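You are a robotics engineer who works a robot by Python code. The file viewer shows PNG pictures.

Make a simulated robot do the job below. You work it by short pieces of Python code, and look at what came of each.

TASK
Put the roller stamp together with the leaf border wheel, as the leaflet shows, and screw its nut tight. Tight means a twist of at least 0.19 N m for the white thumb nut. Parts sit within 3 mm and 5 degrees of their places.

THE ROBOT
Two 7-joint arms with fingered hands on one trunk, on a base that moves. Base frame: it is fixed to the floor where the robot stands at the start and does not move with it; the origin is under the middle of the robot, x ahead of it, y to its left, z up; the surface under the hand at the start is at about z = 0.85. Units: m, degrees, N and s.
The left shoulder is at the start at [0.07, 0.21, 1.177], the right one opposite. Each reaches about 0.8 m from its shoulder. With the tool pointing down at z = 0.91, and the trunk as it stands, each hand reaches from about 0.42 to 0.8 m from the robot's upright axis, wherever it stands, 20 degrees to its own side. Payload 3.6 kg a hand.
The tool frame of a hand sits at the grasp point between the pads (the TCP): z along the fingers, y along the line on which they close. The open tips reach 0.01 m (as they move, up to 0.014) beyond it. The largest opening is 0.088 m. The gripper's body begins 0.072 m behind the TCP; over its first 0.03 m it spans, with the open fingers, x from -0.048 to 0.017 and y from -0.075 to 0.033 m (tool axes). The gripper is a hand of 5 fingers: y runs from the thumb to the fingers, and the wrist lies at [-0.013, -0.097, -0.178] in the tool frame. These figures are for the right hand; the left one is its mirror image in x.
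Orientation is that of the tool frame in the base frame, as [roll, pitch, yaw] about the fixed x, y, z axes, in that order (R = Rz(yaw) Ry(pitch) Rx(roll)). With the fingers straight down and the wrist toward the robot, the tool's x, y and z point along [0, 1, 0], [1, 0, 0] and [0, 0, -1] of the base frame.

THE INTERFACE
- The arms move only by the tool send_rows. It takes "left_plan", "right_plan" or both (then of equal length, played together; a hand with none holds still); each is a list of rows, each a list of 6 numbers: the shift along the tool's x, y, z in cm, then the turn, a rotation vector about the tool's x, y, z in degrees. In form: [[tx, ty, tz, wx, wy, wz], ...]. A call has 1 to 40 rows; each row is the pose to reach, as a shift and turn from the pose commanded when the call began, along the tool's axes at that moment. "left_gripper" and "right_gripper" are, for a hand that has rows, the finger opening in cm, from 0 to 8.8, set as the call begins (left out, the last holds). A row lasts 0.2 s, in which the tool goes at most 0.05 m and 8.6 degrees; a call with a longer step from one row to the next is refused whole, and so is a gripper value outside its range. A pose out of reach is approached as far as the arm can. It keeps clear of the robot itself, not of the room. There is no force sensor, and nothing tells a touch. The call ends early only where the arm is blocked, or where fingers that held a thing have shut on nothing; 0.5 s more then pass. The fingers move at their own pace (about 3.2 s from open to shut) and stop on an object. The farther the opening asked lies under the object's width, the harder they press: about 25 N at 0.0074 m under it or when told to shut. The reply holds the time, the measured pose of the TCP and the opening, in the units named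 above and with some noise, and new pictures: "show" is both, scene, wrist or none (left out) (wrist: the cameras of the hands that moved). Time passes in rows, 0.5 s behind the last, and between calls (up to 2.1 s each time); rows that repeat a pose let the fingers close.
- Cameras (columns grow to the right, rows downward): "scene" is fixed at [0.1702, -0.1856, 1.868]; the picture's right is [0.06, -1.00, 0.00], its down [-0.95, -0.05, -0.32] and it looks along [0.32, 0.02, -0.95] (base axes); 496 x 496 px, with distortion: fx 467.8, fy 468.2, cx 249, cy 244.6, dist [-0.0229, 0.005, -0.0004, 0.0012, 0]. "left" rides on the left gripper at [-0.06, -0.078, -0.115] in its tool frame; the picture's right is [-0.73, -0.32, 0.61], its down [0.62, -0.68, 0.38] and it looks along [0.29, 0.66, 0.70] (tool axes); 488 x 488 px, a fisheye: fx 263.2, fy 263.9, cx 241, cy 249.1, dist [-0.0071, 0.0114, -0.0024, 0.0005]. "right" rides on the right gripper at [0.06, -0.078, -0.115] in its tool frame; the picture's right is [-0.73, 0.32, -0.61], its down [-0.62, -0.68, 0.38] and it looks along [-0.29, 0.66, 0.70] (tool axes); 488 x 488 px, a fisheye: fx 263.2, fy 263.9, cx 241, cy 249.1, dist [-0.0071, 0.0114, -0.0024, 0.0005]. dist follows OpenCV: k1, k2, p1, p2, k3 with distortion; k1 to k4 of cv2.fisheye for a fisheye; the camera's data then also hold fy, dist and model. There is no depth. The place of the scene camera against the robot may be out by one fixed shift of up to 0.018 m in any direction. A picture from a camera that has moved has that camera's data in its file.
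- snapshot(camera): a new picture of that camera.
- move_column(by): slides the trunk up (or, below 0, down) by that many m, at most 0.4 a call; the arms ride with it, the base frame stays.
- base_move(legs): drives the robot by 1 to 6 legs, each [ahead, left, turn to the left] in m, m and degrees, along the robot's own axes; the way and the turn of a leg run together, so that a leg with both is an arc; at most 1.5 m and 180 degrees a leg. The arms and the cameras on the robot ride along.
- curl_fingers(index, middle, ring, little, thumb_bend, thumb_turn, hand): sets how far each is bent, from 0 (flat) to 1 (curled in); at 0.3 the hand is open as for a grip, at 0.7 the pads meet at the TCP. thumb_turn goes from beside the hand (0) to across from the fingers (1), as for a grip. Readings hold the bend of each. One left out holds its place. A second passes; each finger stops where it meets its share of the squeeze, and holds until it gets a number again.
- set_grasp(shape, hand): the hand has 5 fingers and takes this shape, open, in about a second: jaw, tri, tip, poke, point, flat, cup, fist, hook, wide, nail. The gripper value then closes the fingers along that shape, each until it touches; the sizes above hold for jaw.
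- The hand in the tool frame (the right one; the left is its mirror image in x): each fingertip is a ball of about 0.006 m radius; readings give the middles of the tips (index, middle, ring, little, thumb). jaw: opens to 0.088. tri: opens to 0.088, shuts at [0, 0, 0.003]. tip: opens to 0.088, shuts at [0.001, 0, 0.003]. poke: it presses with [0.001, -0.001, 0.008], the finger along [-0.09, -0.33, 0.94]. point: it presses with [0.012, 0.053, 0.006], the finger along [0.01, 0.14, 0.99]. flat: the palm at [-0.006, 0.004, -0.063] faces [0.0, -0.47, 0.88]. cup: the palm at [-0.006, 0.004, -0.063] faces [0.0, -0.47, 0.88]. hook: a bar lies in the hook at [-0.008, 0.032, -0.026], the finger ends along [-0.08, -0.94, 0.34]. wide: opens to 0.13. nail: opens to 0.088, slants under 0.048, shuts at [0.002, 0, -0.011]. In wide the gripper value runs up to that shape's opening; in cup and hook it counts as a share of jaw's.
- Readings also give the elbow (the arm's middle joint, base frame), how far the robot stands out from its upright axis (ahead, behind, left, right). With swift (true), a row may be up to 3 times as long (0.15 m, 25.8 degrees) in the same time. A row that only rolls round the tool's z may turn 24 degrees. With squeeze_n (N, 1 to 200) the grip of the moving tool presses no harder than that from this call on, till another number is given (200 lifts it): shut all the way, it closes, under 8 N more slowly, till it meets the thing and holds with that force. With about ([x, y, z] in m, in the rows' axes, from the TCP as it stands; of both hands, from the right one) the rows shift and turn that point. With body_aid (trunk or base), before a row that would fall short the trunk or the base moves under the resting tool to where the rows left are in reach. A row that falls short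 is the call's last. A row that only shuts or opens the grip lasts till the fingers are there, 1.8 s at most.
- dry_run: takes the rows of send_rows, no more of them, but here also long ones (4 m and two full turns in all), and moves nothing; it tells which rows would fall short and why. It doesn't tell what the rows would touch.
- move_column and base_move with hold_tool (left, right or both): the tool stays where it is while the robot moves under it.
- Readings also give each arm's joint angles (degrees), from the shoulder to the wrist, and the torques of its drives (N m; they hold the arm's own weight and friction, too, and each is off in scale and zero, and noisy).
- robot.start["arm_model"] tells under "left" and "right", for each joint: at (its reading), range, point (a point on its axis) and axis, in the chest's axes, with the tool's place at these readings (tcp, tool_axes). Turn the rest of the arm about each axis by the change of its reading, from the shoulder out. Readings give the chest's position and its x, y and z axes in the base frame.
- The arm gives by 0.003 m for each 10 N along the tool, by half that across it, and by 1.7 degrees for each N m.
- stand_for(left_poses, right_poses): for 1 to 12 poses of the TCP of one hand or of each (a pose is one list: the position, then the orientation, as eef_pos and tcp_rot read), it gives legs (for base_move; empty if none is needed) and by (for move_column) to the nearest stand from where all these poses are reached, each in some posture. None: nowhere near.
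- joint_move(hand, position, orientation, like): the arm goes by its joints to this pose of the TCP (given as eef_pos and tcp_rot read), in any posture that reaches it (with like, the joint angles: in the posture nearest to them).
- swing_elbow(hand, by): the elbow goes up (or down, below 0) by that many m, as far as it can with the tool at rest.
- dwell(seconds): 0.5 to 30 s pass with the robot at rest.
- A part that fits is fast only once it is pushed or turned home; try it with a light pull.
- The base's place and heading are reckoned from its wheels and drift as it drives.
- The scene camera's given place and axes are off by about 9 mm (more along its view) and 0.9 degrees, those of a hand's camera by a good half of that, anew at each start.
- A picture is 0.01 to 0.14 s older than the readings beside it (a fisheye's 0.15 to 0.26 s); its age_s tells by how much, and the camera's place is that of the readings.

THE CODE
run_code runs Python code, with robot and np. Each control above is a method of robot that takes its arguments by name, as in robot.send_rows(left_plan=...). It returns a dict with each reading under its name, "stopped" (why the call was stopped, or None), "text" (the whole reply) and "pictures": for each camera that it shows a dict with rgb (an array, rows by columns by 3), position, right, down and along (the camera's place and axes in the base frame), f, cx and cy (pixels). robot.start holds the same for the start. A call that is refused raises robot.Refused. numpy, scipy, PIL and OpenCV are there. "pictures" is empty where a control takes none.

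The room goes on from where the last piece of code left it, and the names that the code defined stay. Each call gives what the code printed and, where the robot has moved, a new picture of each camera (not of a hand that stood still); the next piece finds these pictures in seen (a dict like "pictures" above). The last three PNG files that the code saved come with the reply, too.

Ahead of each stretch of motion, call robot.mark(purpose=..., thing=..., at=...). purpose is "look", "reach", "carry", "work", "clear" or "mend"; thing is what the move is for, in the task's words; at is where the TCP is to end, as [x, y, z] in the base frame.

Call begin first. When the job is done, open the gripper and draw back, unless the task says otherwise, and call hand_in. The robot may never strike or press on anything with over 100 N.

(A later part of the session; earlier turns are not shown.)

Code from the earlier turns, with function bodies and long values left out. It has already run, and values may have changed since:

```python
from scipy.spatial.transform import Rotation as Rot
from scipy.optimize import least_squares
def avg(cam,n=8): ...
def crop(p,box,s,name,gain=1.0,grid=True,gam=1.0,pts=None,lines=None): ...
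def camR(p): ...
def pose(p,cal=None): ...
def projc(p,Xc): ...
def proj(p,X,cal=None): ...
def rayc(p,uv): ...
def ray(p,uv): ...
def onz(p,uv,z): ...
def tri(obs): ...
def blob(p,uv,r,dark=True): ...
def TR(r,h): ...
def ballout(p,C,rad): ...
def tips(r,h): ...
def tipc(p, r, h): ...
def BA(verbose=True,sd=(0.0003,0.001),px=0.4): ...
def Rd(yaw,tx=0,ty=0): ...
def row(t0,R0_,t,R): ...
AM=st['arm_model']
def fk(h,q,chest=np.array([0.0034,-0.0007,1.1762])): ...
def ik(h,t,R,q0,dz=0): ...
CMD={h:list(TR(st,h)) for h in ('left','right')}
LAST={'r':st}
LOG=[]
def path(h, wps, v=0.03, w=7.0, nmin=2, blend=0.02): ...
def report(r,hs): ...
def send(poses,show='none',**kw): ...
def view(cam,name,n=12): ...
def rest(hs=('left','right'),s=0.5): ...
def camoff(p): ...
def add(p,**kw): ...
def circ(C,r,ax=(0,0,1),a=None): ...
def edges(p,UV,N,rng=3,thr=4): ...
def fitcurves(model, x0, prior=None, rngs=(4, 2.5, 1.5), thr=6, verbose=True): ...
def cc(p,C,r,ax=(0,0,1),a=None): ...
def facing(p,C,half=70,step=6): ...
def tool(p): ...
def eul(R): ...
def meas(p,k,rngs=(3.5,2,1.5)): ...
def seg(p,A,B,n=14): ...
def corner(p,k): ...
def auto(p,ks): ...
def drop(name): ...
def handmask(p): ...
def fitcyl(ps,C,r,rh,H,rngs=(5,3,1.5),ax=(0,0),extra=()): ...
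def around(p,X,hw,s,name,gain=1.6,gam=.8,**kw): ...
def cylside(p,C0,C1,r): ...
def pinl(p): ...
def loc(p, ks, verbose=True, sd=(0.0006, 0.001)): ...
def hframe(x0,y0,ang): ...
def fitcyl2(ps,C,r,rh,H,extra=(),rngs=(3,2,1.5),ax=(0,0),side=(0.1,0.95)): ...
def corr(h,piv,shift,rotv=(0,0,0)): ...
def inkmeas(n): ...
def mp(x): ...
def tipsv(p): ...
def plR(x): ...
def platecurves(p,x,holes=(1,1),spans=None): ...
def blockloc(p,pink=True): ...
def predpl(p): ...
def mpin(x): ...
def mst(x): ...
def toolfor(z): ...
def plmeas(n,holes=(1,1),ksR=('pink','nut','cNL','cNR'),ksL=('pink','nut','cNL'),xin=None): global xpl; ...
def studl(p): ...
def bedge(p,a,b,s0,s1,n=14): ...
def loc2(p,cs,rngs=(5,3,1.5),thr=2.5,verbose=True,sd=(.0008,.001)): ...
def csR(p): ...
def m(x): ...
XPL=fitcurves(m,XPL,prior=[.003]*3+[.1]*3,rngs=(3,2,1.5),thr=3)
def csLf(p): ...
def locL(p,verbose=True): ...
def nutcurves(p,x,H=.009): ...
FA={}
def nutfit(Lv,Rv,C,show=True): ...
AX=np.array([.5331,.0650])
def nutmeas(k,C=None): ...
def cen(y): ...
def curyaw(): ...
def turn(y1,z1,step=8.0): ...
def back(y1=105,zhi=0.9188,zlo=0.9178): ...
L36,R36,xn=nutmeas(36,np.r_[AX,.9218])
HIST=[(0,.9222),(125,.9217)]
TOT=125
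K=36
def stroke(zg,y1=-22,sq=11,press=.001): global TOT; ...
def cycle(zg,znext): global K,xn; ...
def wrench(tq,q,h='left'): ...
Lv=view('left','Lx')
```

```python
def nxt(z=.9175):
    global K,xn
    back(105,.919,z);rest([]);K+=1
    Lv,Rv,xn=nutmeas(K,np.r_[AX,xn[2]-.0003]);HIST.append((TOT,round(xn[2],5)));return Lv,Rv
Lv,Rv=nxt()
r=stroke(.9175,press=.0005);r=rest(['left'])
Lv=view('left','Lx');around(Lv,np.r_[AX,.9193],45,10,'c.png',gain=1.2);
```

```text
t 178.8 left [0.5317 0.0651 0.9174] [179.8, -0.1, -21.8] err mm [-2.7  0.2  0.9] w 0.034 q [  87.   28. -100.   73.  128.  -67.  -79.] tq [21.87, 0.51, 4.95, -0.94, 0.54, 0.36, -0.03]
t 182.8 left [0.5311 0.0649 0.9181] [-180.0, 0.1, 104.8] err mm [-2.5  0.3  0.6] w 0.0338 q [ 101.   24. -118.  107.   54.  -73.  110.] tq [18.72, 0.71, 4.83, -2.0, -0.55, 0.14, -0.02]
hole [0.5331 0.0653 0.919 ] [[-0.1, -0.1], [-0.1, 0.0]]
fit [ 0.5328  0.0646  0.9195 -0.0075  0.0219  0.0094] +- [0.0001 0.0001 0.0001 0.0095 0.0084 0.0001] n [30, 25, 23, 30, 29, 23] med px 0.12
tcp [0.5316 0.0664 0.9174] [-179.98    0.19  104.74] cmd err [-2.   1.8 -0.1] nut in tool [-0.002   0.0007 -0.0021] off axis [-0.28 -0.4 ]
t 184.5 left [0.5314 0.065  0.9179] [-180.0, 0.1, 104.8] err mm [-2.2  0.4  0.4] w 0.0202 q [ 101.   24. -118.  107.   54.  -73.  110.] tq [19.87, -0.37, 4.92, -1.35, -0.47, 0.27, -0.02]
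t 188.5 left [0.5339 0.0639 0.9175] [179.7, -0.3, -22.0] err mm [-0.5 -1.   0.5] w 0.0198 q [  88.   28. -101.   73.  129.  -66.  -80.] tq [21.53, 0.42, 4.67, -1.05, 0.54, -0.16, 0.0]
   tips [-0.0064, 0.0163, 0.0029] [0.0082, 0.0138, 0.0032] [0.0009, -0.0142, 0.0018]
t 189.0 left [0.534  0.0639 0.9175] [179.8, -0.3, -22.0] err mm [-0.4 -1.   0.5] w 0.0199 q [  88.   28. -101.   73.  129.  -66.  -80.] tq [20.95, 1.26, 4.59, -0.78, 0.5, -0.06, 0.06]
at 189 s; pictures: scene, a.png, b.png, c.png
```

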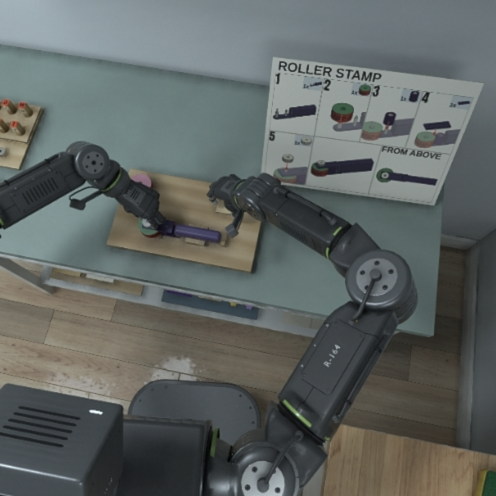

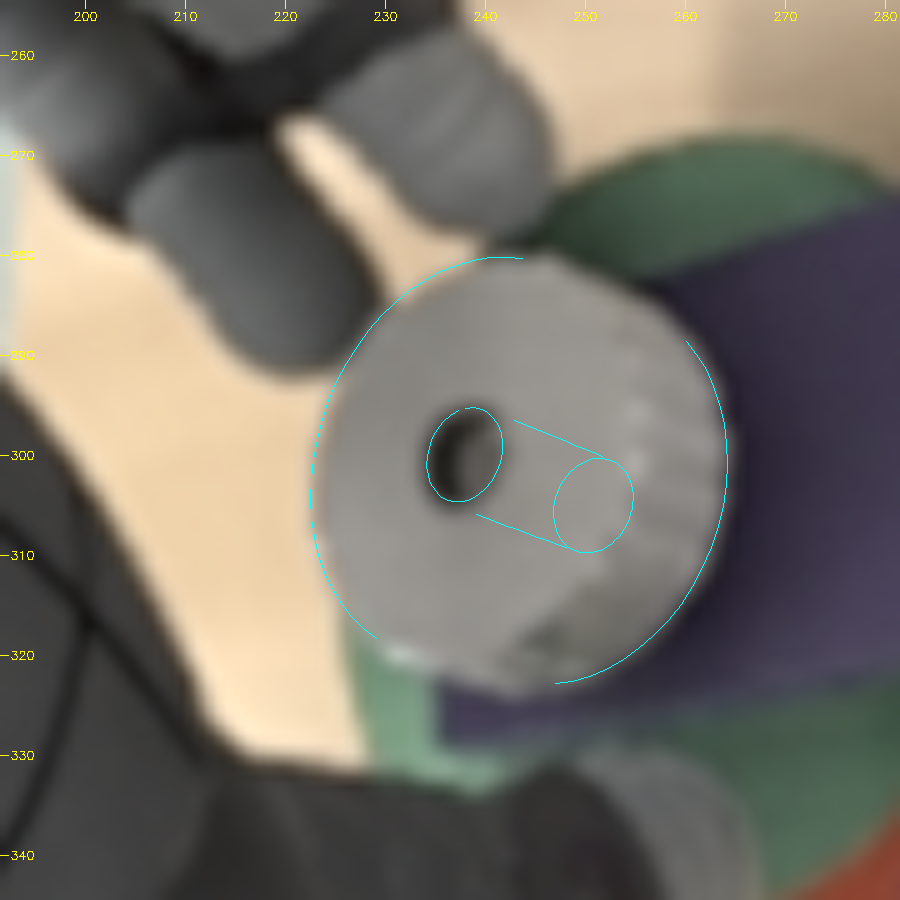

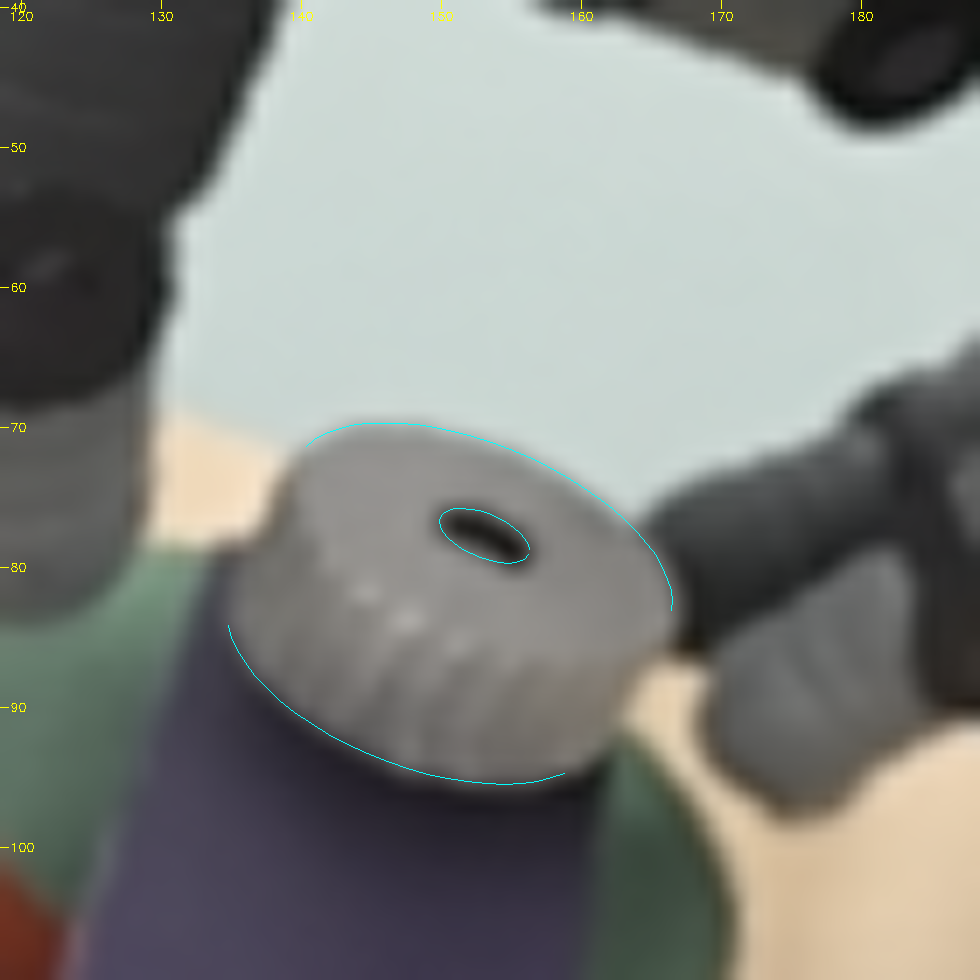

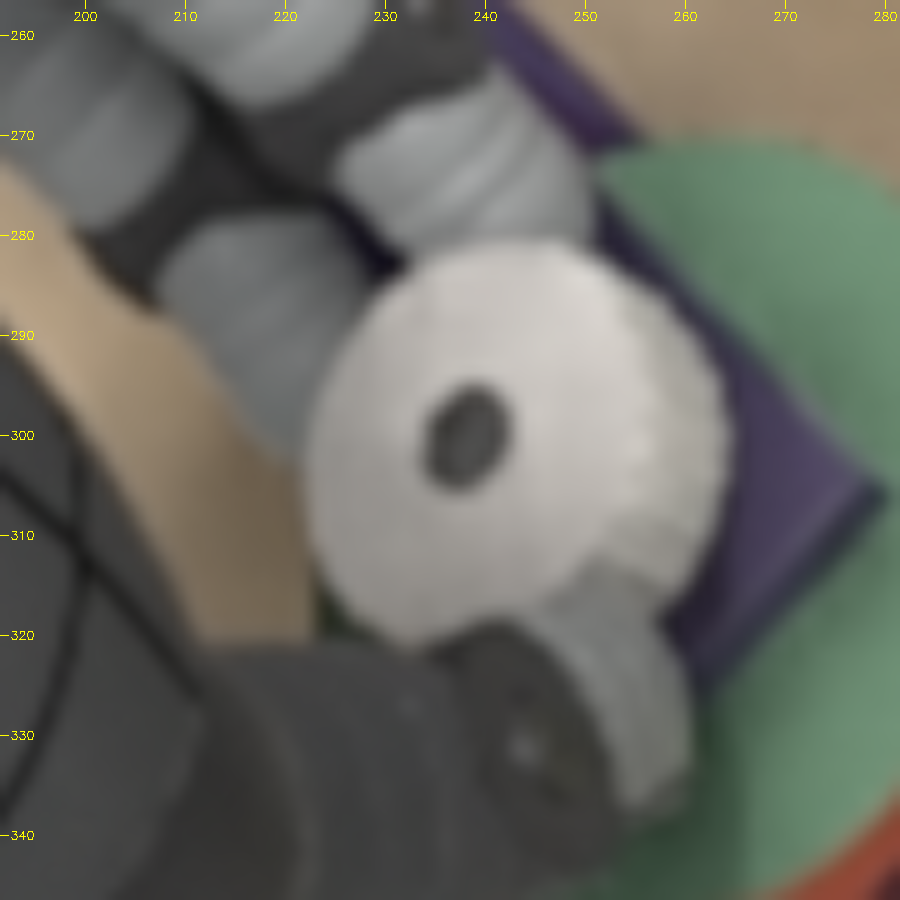

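```python
def cen(y): return np.array([np.interp(y,[-30,35,60,105],[.5344,.5346,.5346,.5340]),np.interp(y,[-30,60,105],[.0649,.0646,.0639])])
Lv,Rv=nxt()
r=stroke(.9175,y1=45,press=.0003);r=rest(['left'])
print(wrench(None,r['left_joint angles']))
Lv=view('left','Lx');around(Lv,np.r_[AX,.919],45,10,'c.png',gain=1.2);
```

```text
t 190.6 left [0.5335 0.0644 0.9176] [179.8, -0.3, -22.0] err mm [-0.9 -0.5  0.6] w 0.0338 q [  88.   28. -101.   73.  129.  -66.  -80.] tq [21.57, 0.38, 5.0, -0.99, 0.48, 0.37, -0.01]
t 194.5 left [0.532  0.0629 0.9188] [179.8, 0.1, 105.0] err mm [-2.  -1.   1.3] w 0.034 q [ 102.   23. -118.  107.   55.  -73.  111.] tq [19.21, 0.17, 4.58, -1.88, -0.5, 0.06, 0.01]
hole [0.5333 0.0656 0.9188] [[-0.0, -0.0], [-0.0, 0.0]]
fit [ 0.5329  0.0651  0.9192 -0.0062  0.0318  0.0095] +- [0.0001 0.0001 0.0001 0.0094 0.009  0.0001] n [30, 27, 23, 30, 29, 23] med px 0.13
tcp [0.5317 0.064  0.9188] [179.83   0.08 104.96] cmd err [-2.3  0.1  1.3] nut in tool [ 0.0007  0.0014 -0.0004] off axis [-0.21  0.13]
t 196.2 left [0.5323 0.063  0.9185] [179.8, 0.0, 104.9] err mm [-1.7 -0.9  1. ] w 0.0225 q [ 102.   23. -118.  107.   55.  -73.  110.] tq [20.09, 0.63, 4.94, -1.65, -0.47, 0.06, -0.03]
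t 198.5 left [0.5324 0.0642 0.9184] [179.9, -0.3, 45.1] err mm [-2.2 -0.5  1.2] w 0.019 q [ 106.   34. -126.  105.   71.  -28.   39.] tq [18.48, -0.24, 4.06, -2.82, -0.28, 0.36, -0.09]
   tips [-0.0082, 0.0136, 0.0041] [0.0067, 0.0163, 0.0027] [0.0002, -0.0151, 0.0016]
t 199.0 left [0.5324 0.0641 0.9184] [180.0, -0.3, 45.1] err mm [-2.2 -0.5  1.2] w 0.0186 q [ 106.   34. -126.  105.   71.  -28.   39.] tq [18.16, 0.07, 4.22, -2.44, -0.33, 0.24, -0.07]
[[ 0.2545  0.0001  0.4597  0.     -1.      0.0003]
 [ 0.1405  0.3689  0.0414 -0.2831  0.0003  0.959 ]
 [ 0.1067 -0.3112  0.3721 -0.7979 -0.5549 -0.2354]
 [-0.4114 -0.1977 -0.0717 -0.0828  0.4876 -0.8691]
 [-0.1036 -0.037  -0.0199 -0.375   0.7927  0.4805]
 [ 0.0034 -0.1838  0.0809 -0.9007 -0.189  -0.3912]
 [-0.0139 -0.0281  0.0074 -0.4341  0.4233  0.7952]]
at 199 s; pictures: scene, left, a.png, b.png, c.png
```

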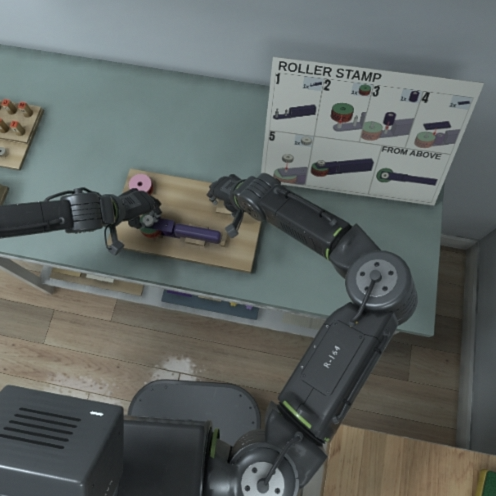

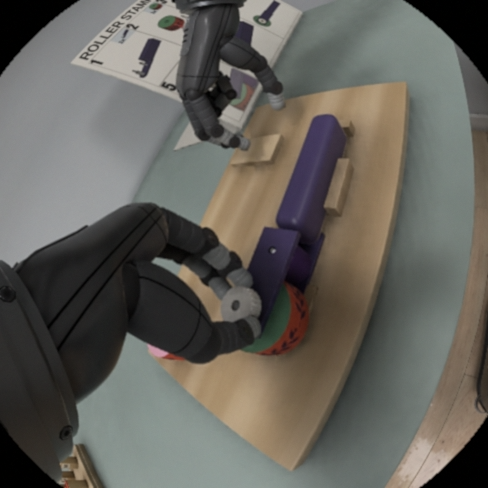

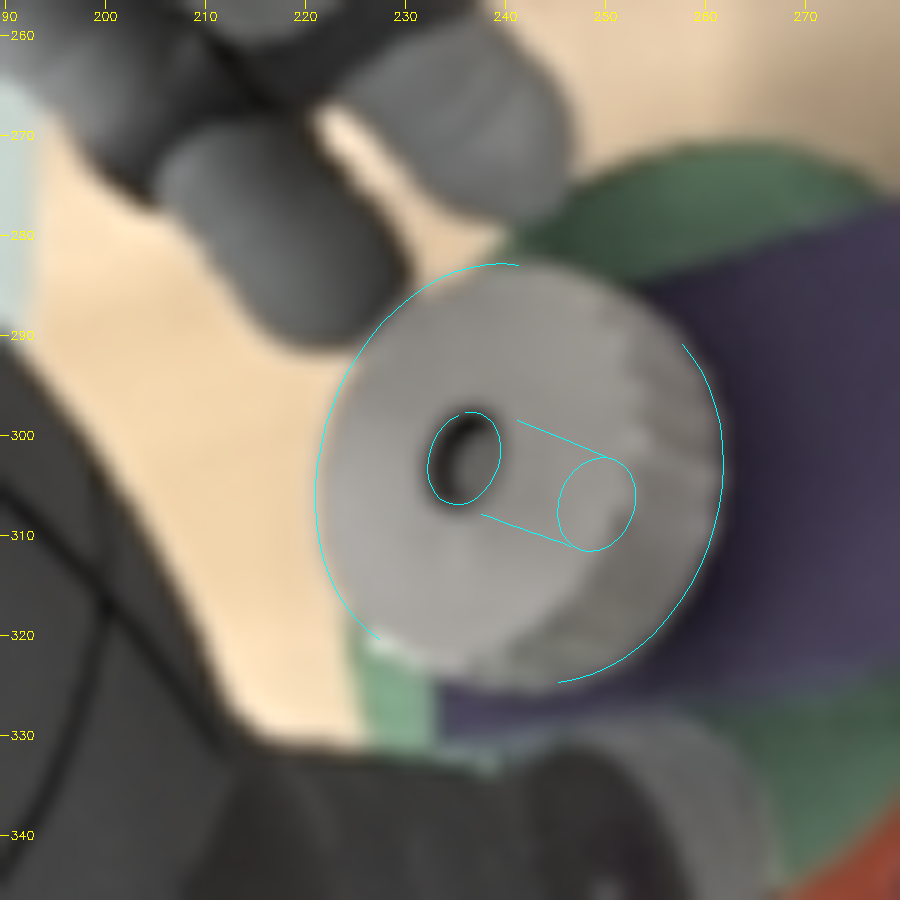

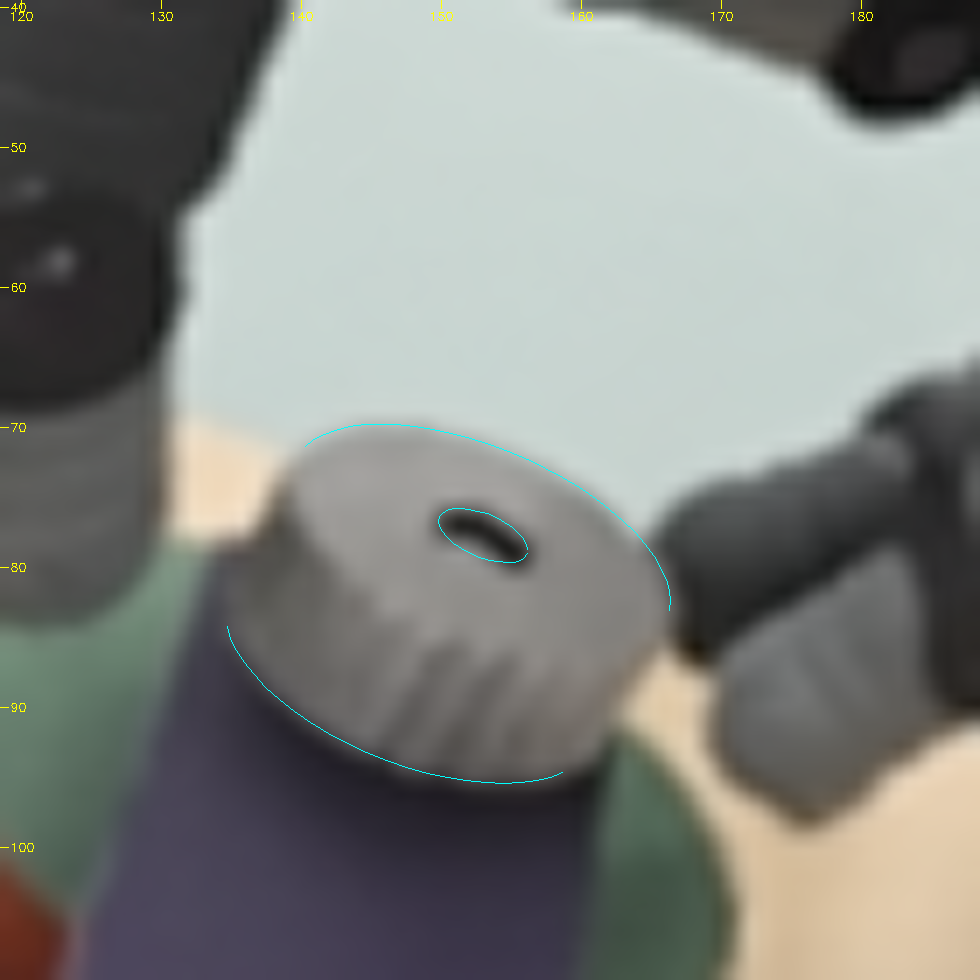

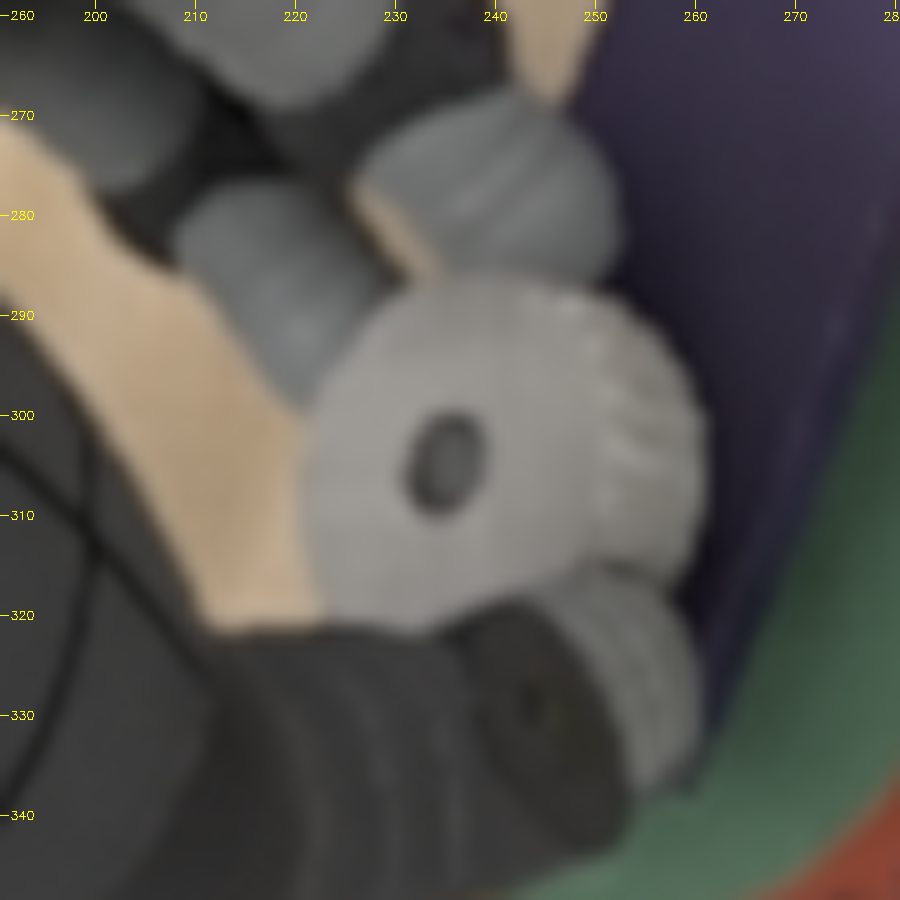

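```python
def frames(q,h='left'):
    m=AM[h];R=np.eye(3);t=np.zeros(3);A=[];Rs=[]
    for i in range(7):
        A.append(R@np.array(m['axis'][i]))
        Ri=Rot.from_rotvec(np.array(m['axis'][i])*np.radians(q[i]-m['at'][i])).as_matrix();R=R@Ri;Rs.append(R)
    return A,Rs
def greg(q):
    A,Rs=frames(q);Y=np.zeros((7,21))
    for i in range(7):
        for k in range(i,7): Y[i,3*k:3*k+3]=np.cross([0,0,1.],A[i])@Rs[k]
    return Y
free=[r for r in LOG if (r['time']<6 or 26<r['time']<80.5 or 84<r['time']<87.5 or (r['time']>99 and r['left_width']>0.03) or abs(r['time']-22.4)<.1)]
Y=np.array([greg(r['left_joint angles']) for r in free]);T=np.array([r['left_joint torques'] for r in free])
SD=np.array([.4,.35,.14,.2,.055,.05,.02])
def f(x): return np.r_[(((Y@x[:21])*(1+x[21:28])+x[28:35]-T)/SD).ravel(),x[:21]/20,x[21:28]/.04,x[28:35]/(SD*2)]
s=least_squares(f,np.zeros(35));GP=s.x;res=(Y@GP[:21])*(1+GP[21:28])+GP[28:35]-T
print(len(free),res.std(0),GP[21:28],GP[28:35]);SD=res.std(0)
def twist(rs):
    q=np.mean([r['left_joint angles'] for r in rs],0);tq=np.mean([r['left_joint torques'] for r in rs],0)
    d=(tq-GP[28:35])/(1+GP[21:28])-greg(q)@GP[:21];J=wrench(None,q);sd=SD*np.sqrt(1/len(rs)+.1)
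    A=np.r_[J/sd[:,None],np.diag(1/np.array([10,10,10,.04,.04,1]))];C=np.linalg.inv(A.T@A)
    w=C@A.T@np.r_[d/sd,np.zeros(6)];return w,np.sqrt(C[5,5])
for r in LOG:
    if r['time']>93 and r['left_width']<0.03: w,e=twist([r]);print(r['time'],r['left_tcp_rot'][2],np.round(w[:3],1),'Tz %.3f +- %.3f'%(w[5],e))
```

```text
80 [0.3097 0.2746 0.0998 0.1511 0.0341 0.0328 0.02  ] [ 0.0336 -0.0135  0.0021 -0.0303 -0.002   0.0091 -0.0008] [-0.0279  0.3379  0.0032 -1.0253 -0.0994  0.0669 -0.0345]
93.1 104.9 [-0.6 -1.6 -3.8] Tz -0.008 +- 0.032
93.6 104.9 [-1.8 -1.4 -2.9] Tz 0.036 +- 0.032
97.5 -19.9 [-1.9 -0.5 -2.3] Tz -0.089 +- 0.033
98.0 -19.9 [-1.1  0.2 -2.3] Tz 0.012 +- 0.032
105.1 105.1 [-1.6 -0.5  0.4] Tz -0.004 +- 0.032
109.6 -22.0 [-0.9  1.5 -0.9] Tz -0.085 +- 0.032
117.0 104.8 [ 0.1  0.3 -0.1] Tz -0.038 +- 0.032
120.9 -21.9 [-1.6 -1.8 -1.7] Tz -0.002 +- 0.032
128.4 105.0 [-0.5 -0.   0.8] Tz 0.004 +- 0.032
132.4 -22.0 [-1.6 -0.2 -1.8] Tz 0.045 +- 0.032
139.6 104.9 [-0.3  0.2  0.2] Tz 0.011 +- 0.032
143.6 -22.2 [-2.2  0.6 -3.6] Tz -0.050 +- 0.032
150.5 104.8 [-0.7 -0.4  0.9] Tz 0.019 +- 0.032
154.4 -21.8 [-1.7 -0.9 -0.2] Tz -0.007 +- 0.032
161.7 104.8 [-1.1  0.2  0.9] Tz 0.004 +- 0.032
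165.6 -22.2 [-1.1  1.1 -0.7] Tz -0.067 +- 0.032
172.8 105.0 [-0.1  0.1  1.1] Tz -0.031 +- 0.032
176.6 -21.8 [-1.9 -0.9 -2.5] Tz -0.062 +- 0.032
177.2 -21.8 [-1.9 -0.8 -2.2] Tz 0.013 +- 0.032
184.5 104.8 [-1.  -0.7  0.3] Tz 0.000 +- 0.032
188.5 -22.0 [-1.8  1.5  0.5] Tz -0.053 +- 0.032
189.0 -22.0 [-1.7  1.4 -0. ] Tz 0.046 +- 0.032
196.2 104.9 [-1.2  0.3  1.3] Tz 0.014 +- 0.032
198.5 45.1 [ 1.7  0.5 -2.4] Tz -0.004 +- 0.035
199.0 45.1 [ 0.9  1.3 -1.4] Tz 0.032 +- 0.035
at 199 s; pictures: none, as the robot has not moved
```

```python
def tw(nr=1):
    rs=[LAST['r']]+[rest([]) for i in range(nr)];w,e=twist(rs);r=rs[-1]
    print('  F',np.round(w[:3],1),'Tz %.3f +- %.3f'%(w[5],e),[round(twist([x])[0][5],3) for x in rs],'tips',r['left_fingertips'][0],r['left_fingertips'][1],r['left_fingertips'][4],r['left_width']);return w
r=send({'left':turn(10,.917)});TOT+=35;w=tw(2)
Lv=view('left','Lx');around(Lv,np.r_[AX,.919],45,10,'c.png',gain=1.2);
```

```text
t 200.7 left [0.5321 0.0652 0.9189] [179.8, -0.2, 10.1] err mm [-2.4  0.4  1.9] w 0.019 q [  92.   37. -107.   90.  114.  -42.  -39.] tq [18.64, 0.11, 5.06, -1.76, 0.03, 0.57, -0.05]
  F [ 0.3  0.3 -1.7] Tz -0.015 +- 0.028 [np.float64(0.004), np.float64(-0.024), np.float64(-0.008)] tips [-0.0068, 0.0141, 0.0025] [0.0067, 0.0163, 0.0027] [0.0015, -0.0149, 0.0022] 0.0191
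at 202 s; pictures: scene, left, c.png
```

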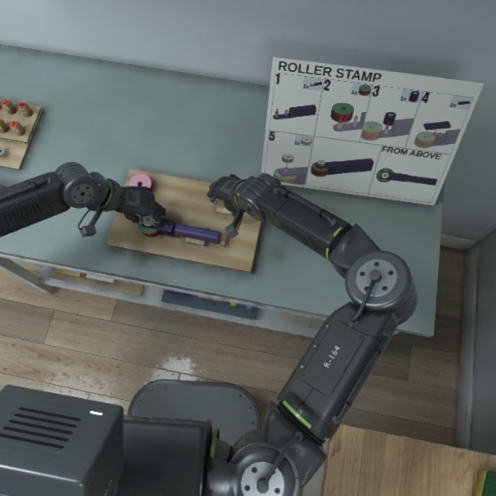

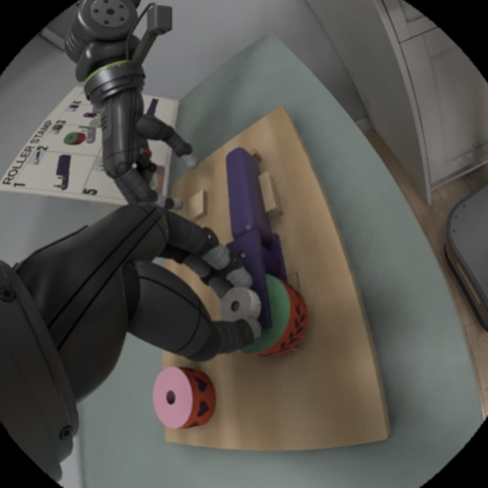

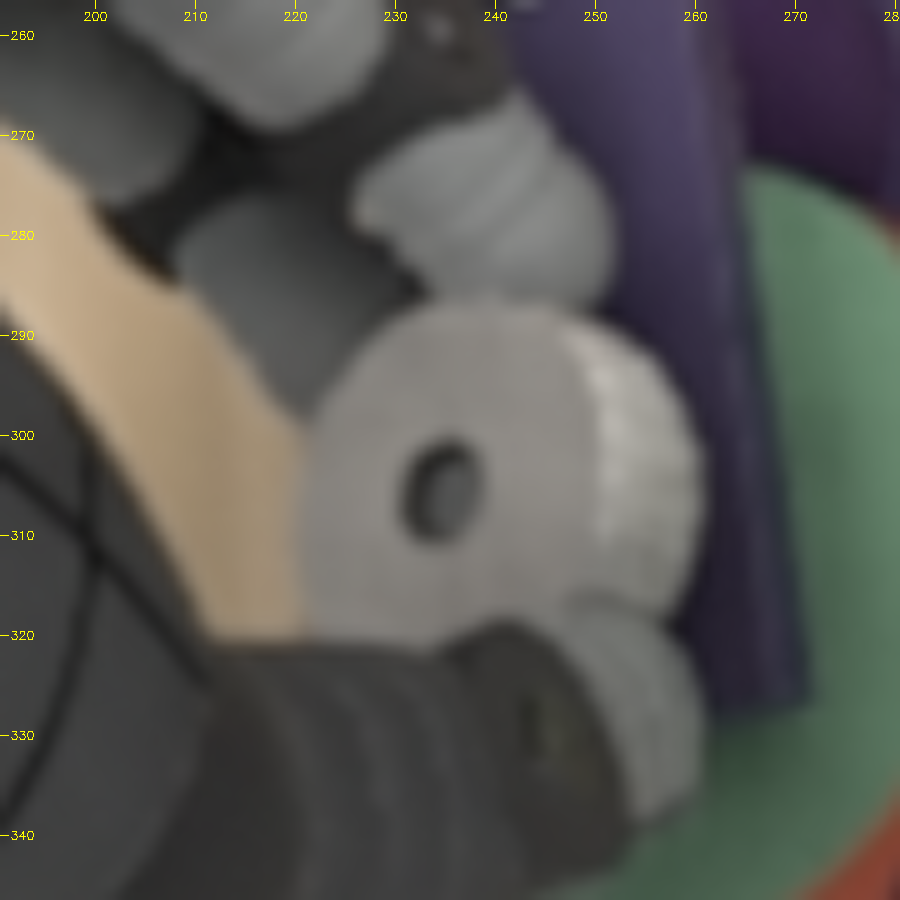

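```python
r=send({'left':turn(-22,.917)});TOT+=32;w=tw(1)
if w[5]>-0.08:
    def cen(y): return np.array([np.interp(y,[-30,35,60,105],[.5346,.5346,.5346,.5345]),np.interp(y,[-30,60,105],[.0647,.0644,.0642])])
    Lv,Rv=nxt(.9168)
    print(HIST[-4:])
```

```text
t 203.3 left [0.5345 0.0652 0.9191] [179.9, -0.1, -21.8] err mm [0.1 0.3 2.1] w 0.0199 q [ 86.  28. -97.  72. 126. -68. -78.] tq [21.2, -0.48, 5.09, -1.03, 0.54, 0.37, -0.07]
  F [ 0.1 -0.6 -0.4] Tz -0.025 +- 0.028 [np.float64(-0.064), np.float64(0.015)] tips [-0.0072, 0.0151, 0.0034] [0.0067, 0.0163, 0.0027] [-0.0003, -0.0166, 0.0016] 0.0208
t 205.3 left [0.5347 0.065  0.9189] [179.9, 0.0, -21.8] err mm [0.3 0.1 1.9] w 0.0341 q [ 86.  28. -98.  73. 126. -68. -78.] tq [21.67, 0.63, 5.06, -0.71, 0.5, 0.37, -0.01]
t 209.2 left [0.5313 0.0647 0.9187] [-179.9, 0.2, 104.9] err mm [-3.2  0.5  1.9] w 0.0343 q [ 102.   23. -119.  107.   55.  -72.  111.] tq [19.75, 0.09, 4.44, -2.09, -0.54, 0.16, -0.06]
hole [0.5342 0.0653 0.9186] [[-0.0, -0.0], [-0.0, 0.0]]
fit [0.5339 0.0646 0.919  0.0082 0.0469 0.0097] +- [0.0001 0.0001 0.0001 0.0098 0.0091 0.0001] n [25, 26, 23, 30, 29, 23] med px 0.14
tcp [0.5326 0.0661 0.9176] [-179.95    0.09  104.95] cmd err [-1.9  1.9  0.8] nut in tool [-0.0017  0.0009 -0.0014] off axis [ 0.79 -0.36]
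[(np.float64(887.0), np.float64(0.91986)), (np.float64(1014.0), np.float64(0.91947)), (np.float64(1141.0), np.float64(0.91917)), (np.float64(1268.0), np.float64(0.919))]
at 210 s; pictures: scene, left, a.png, b.png
```

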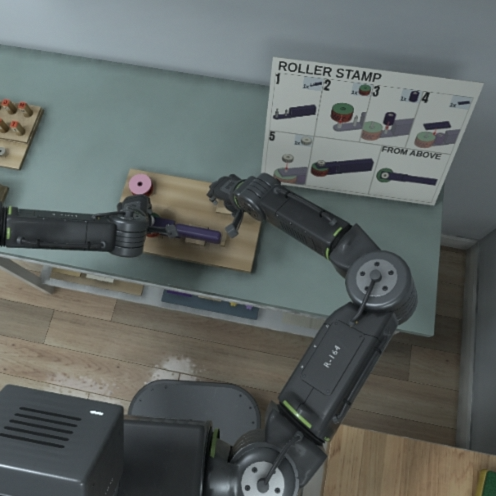

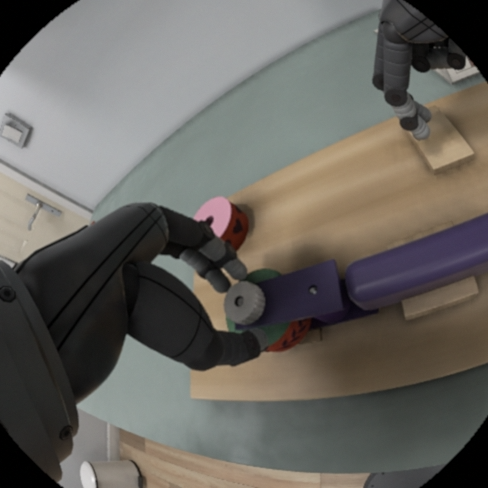

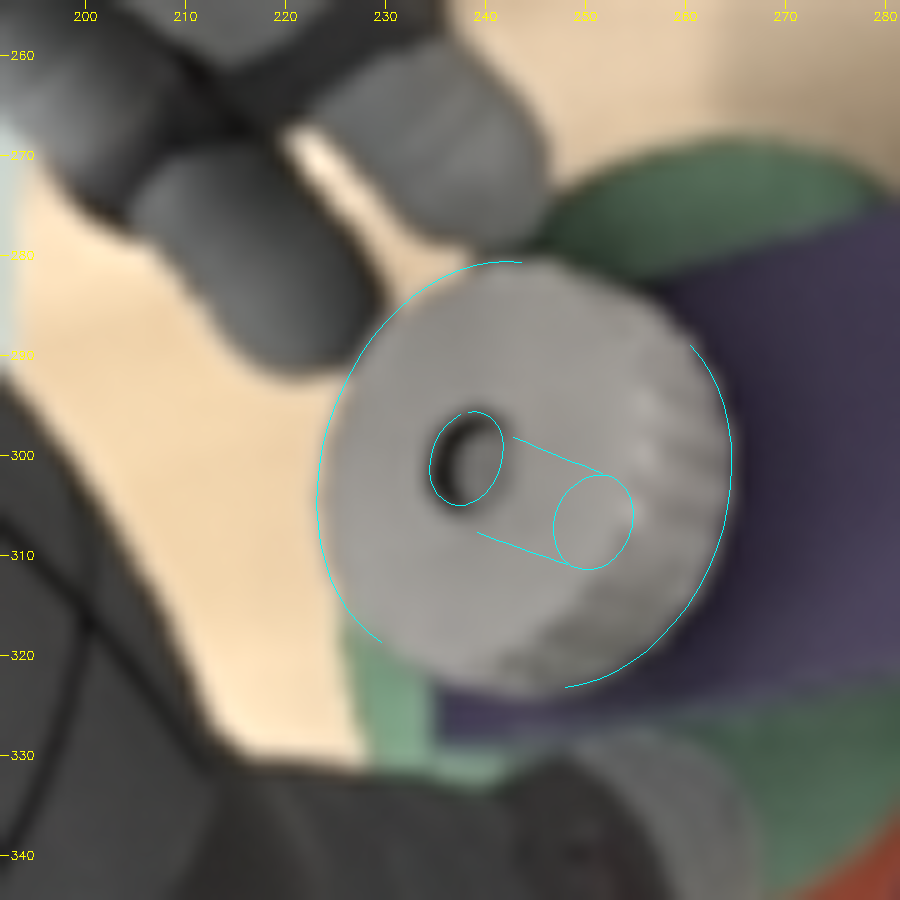

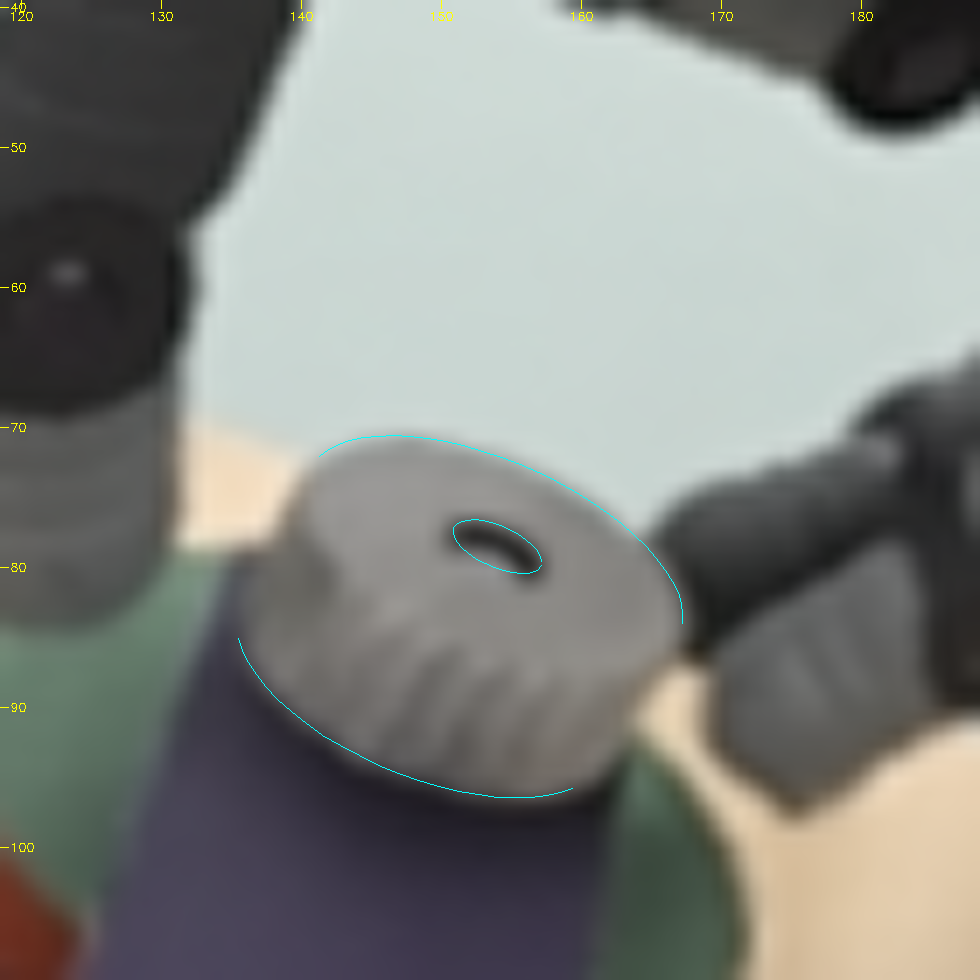

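```python
def nutz(Lv,Rv):
    C=np.r_[AX,.919]
    for p in (Lv,Rv): FA[p['cam']]=facing(p,C,84,6)
    x=fitcurves(lambda x:sum([nutcurves(p,np.r_[x,0,0,.0092])[1:] for p in (Lv,Rv)],[]),xn[:3],prior=[.003]*3,rngs=(2.5,1.5),thr=2.5,verbose=False)
    P=fitcurves(lambda x:platecurves(Lv,np.r_[x[:3],0,0,x[3]],(0,0),{'+x':None,'+y':(-.0,.02),'-y':(-.033,.012)})+platecurves(Rv,np.r_[x[:3],0,0,x[3]],(0,0),{'+x':None,'+y':(.0,.03),'-y':(-.03,.025)}),XPL[[0,1,2,5]],prior=[.003]*3+[.1],rngs=(3,2,1.5),thr=2.5,verbose=False)
    print('nut',x,'plate',P[:3],np.degrees(P[3]),'gap to top',x[2]-P[2]);return x
nutz(Lv,Rv);LvA,RvA=Lv,Rv
def cen(y): return np.array([np.interp(y,[-30,35,60,105],[.5350,.5352,.5352,.5350]),np.interp(y,[-30,60,105],[.0647,.0644,.0640])])
c,Rg=CMD['left'];g=np.r_[cen(105),.9166]
r=send({'left':[(g,Rg)]*2},left_gripper=1.0,squeeze_n=20);w=tw(1)
for y in (75,45,15):
    y0=curyaw();r=send({'left':turn(y,.9166)});TOT+=y0-y;w=tw(1)
    if w[5]<-0.09 or r['stopped']: break
Lv=view('left','Lx');around(Lv,np.r_[AX,.919],45,10,'c.png',gain=1.2);
```

```text
nut [0.5339 0.0644 0.9187] plate [0.533  0.0458 0.9026] 82.50565558423058 gap to top 0.016131529926887378
t 211.1 left [0.534  0.0653 0.917 ] [-179.9, 0.2, 104.9] err mm [-1.   1.3  0.4] w 0.019 q [ 102.   23. -119.  107.   55.  -72.  110.] tq [19.33, 0.03, 4.82, -1.73, -0.56, 0.19, -0.03]
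  F [-0.1 -0.4 -0.1] Tz -0.007 +- 0.027 [np.float64(-0.01), np.float64(-0.006)] tips [-0.0085, 0.0168, 0.003] [0.0075, 0.0139, 0.0019] [-0.0007, -0.0149, 0.0023] 0.019
t 213.2 left [0.5319 0.0661 0.9174] [179.9, 0.2, 75.1] err mm [-3.2  1.8  0.8] w 0.0193 q [ 104.   31. -122.  110.   51.  -50.   84.] tq [18.68, 0.52, 5.09, -1.67, -0.54, 0.4, 0.0]
  F [ 0.1 -0.4  0.4] Tz 0.004 +- 0.027 [np.float64(0.003), np.float64(0.004)] tips [-0.0066, 0.0165, 0.0027] [0.0078, 0.0141, 0.0032] [-0.0009, -0.0141, 0.0022] 0.0192
t 215.7 left [0.5325 0.0653 0.9177] [-179.8, 0.0, 45.0] err mm [-2.7  0.9  1.1] w 0.0188 q [ 104.   35. -123.  104.   72.  -30.   36.] tq [18.95, -1.2, 5.67, -1.04, -0.14, 0.93, 0.02]
  F [-0.6 -1.8  0.3] Tz -0.021 +- 0.030 [np.float64(-0.003), np.float64(-0.052)] tips [-0.0066, 0.0165, 0.0027] [0.0078, 0.0141, 0.0032] [0.0, -0.0151, 0.0016] 0.0188
t 217.7 left [0.5325 0.0653 0.9175] [-180.0, 0.1, 14.8] err mm [-2.6  0.8  0.9] w 0.019 q [  94.   37. -110.   92.  113.  -38.  -33.] tq [19.67, 0.16, 5.64, -1.11, 0.47, 0.58, -0.02]
  F [-1.  -0.3  0.5] Tz -0.022 +- 0.031 [np.float64(-0.048), np.float64(0.012)] tips [-0.0066, 0.0165, 0.0027] [0.0078, 0.0141, 0.0032] [0.0, -0.0151, 0.0016] 0.019
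at 218 s; pictures: scene, left, c.png
```

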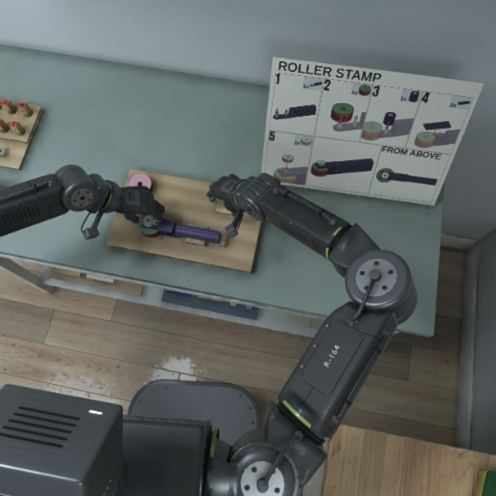

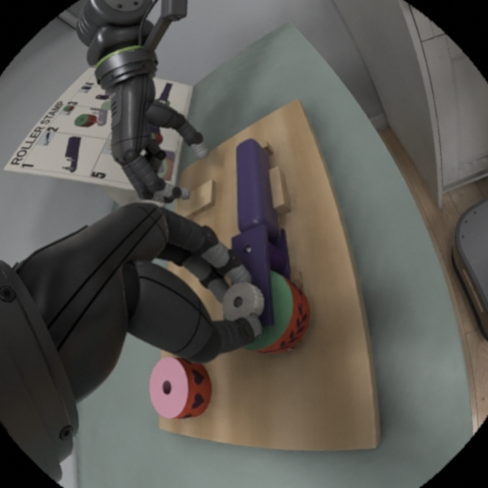

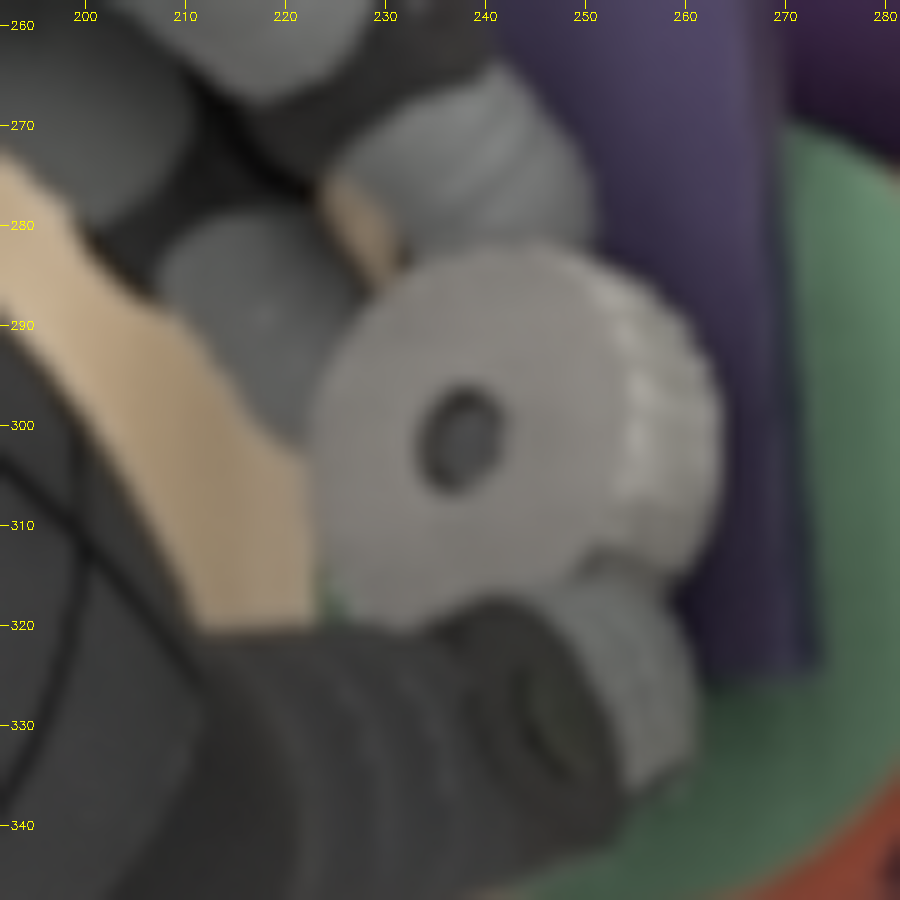

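```python
y0=curyaw();r=send({'left':turn(-22,.9166)});TOT+=y0+22;w=tw(1)
Lv=view('left','Lx');around(Lv,np.r_[AX,.919],45,10,'c.png',gain=1.2);
if w[5]>-0.08:
    Lv,Rv=nxt(.9166);nutz(Lv,Rv)
    print(HIST[-4:])
```

```text
t 220.0 left [0.5329 0.0639 0.9186] [179.9, 0.1, -22.1] err mm [-2.1 -0.8  2. ] w 0.0197 q [ 85.  28. -98.  72. 126. -68. -78.] tq [21.34, -0.59, 5.2, -0.4, 0.82, 0.34, 0.02]
  F [-1.1 -1.4 -0. ] Tz 0.014 +- 0.028 [np.float64(0.012), np.float64(0.011)] tips [-0.0064, 0.0159, 0.0026] [0.0076, 0.0138, 0.0021] [-0.0005, -0.0155, 0.0018] 0.0196
t 221.9 left [0.5324 0.0641 0.9179] [179.9, 0.2, -22.0] err mm [-2.6 -0.6  1.3] w 0.0338 q [ 85.  28. -98.  72. 126. -68. -78.] tq [21.71, 0.78, 5.14, -0.91, 0.5, 0.32, 0.01]
t 225.9 left [0.5322 0.0641 0.918 ] [179.8, 0.1, 105.0] err mm [-2.8  0.1  1.4] w 0.0333 q [ 101.   23. -118.  107.   55.  -73.  110.] tq [19.71, 0.92, 4.89, -1.68, -0.67, 0.19, 0.03]
hole [0.5333 0.0651 0.9185] [[-0.0, -0.1], [-0.1, 0.0]]
fit [0.5327 0.0645 0.9188 0.0063 0.061  0.0099] +- [0.0001 0.0001 0.0001 0.0112 0.0091 0.0001] n [21, 24, 23, 29, 29, 23] med px 0.18
tcp [0.5325 0.0649 0.9175] [179.99  -0.01 104.99] cmd err [-2.5  0.9  0.9] nut in tool [-0.0004  0.0002 -0.0013] off axis [-0.36 -0.46]
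nut [0.5328 0.0642 0.9184] plate [0.5322 0.0456 0.9026] 83.35250168938855 gap to top 0.01580961701574768
[(np.float64(1014.0), np.float64(0.91947)), (np.float64(1141.0), np.float64(0.91917)), (np.float64(1268.0), np.float64(0.919)), (np.float64(1395.0), np.float64(0.91881))]
at 226 s; pictures: scene, left, c.png, a.png, b.png
```

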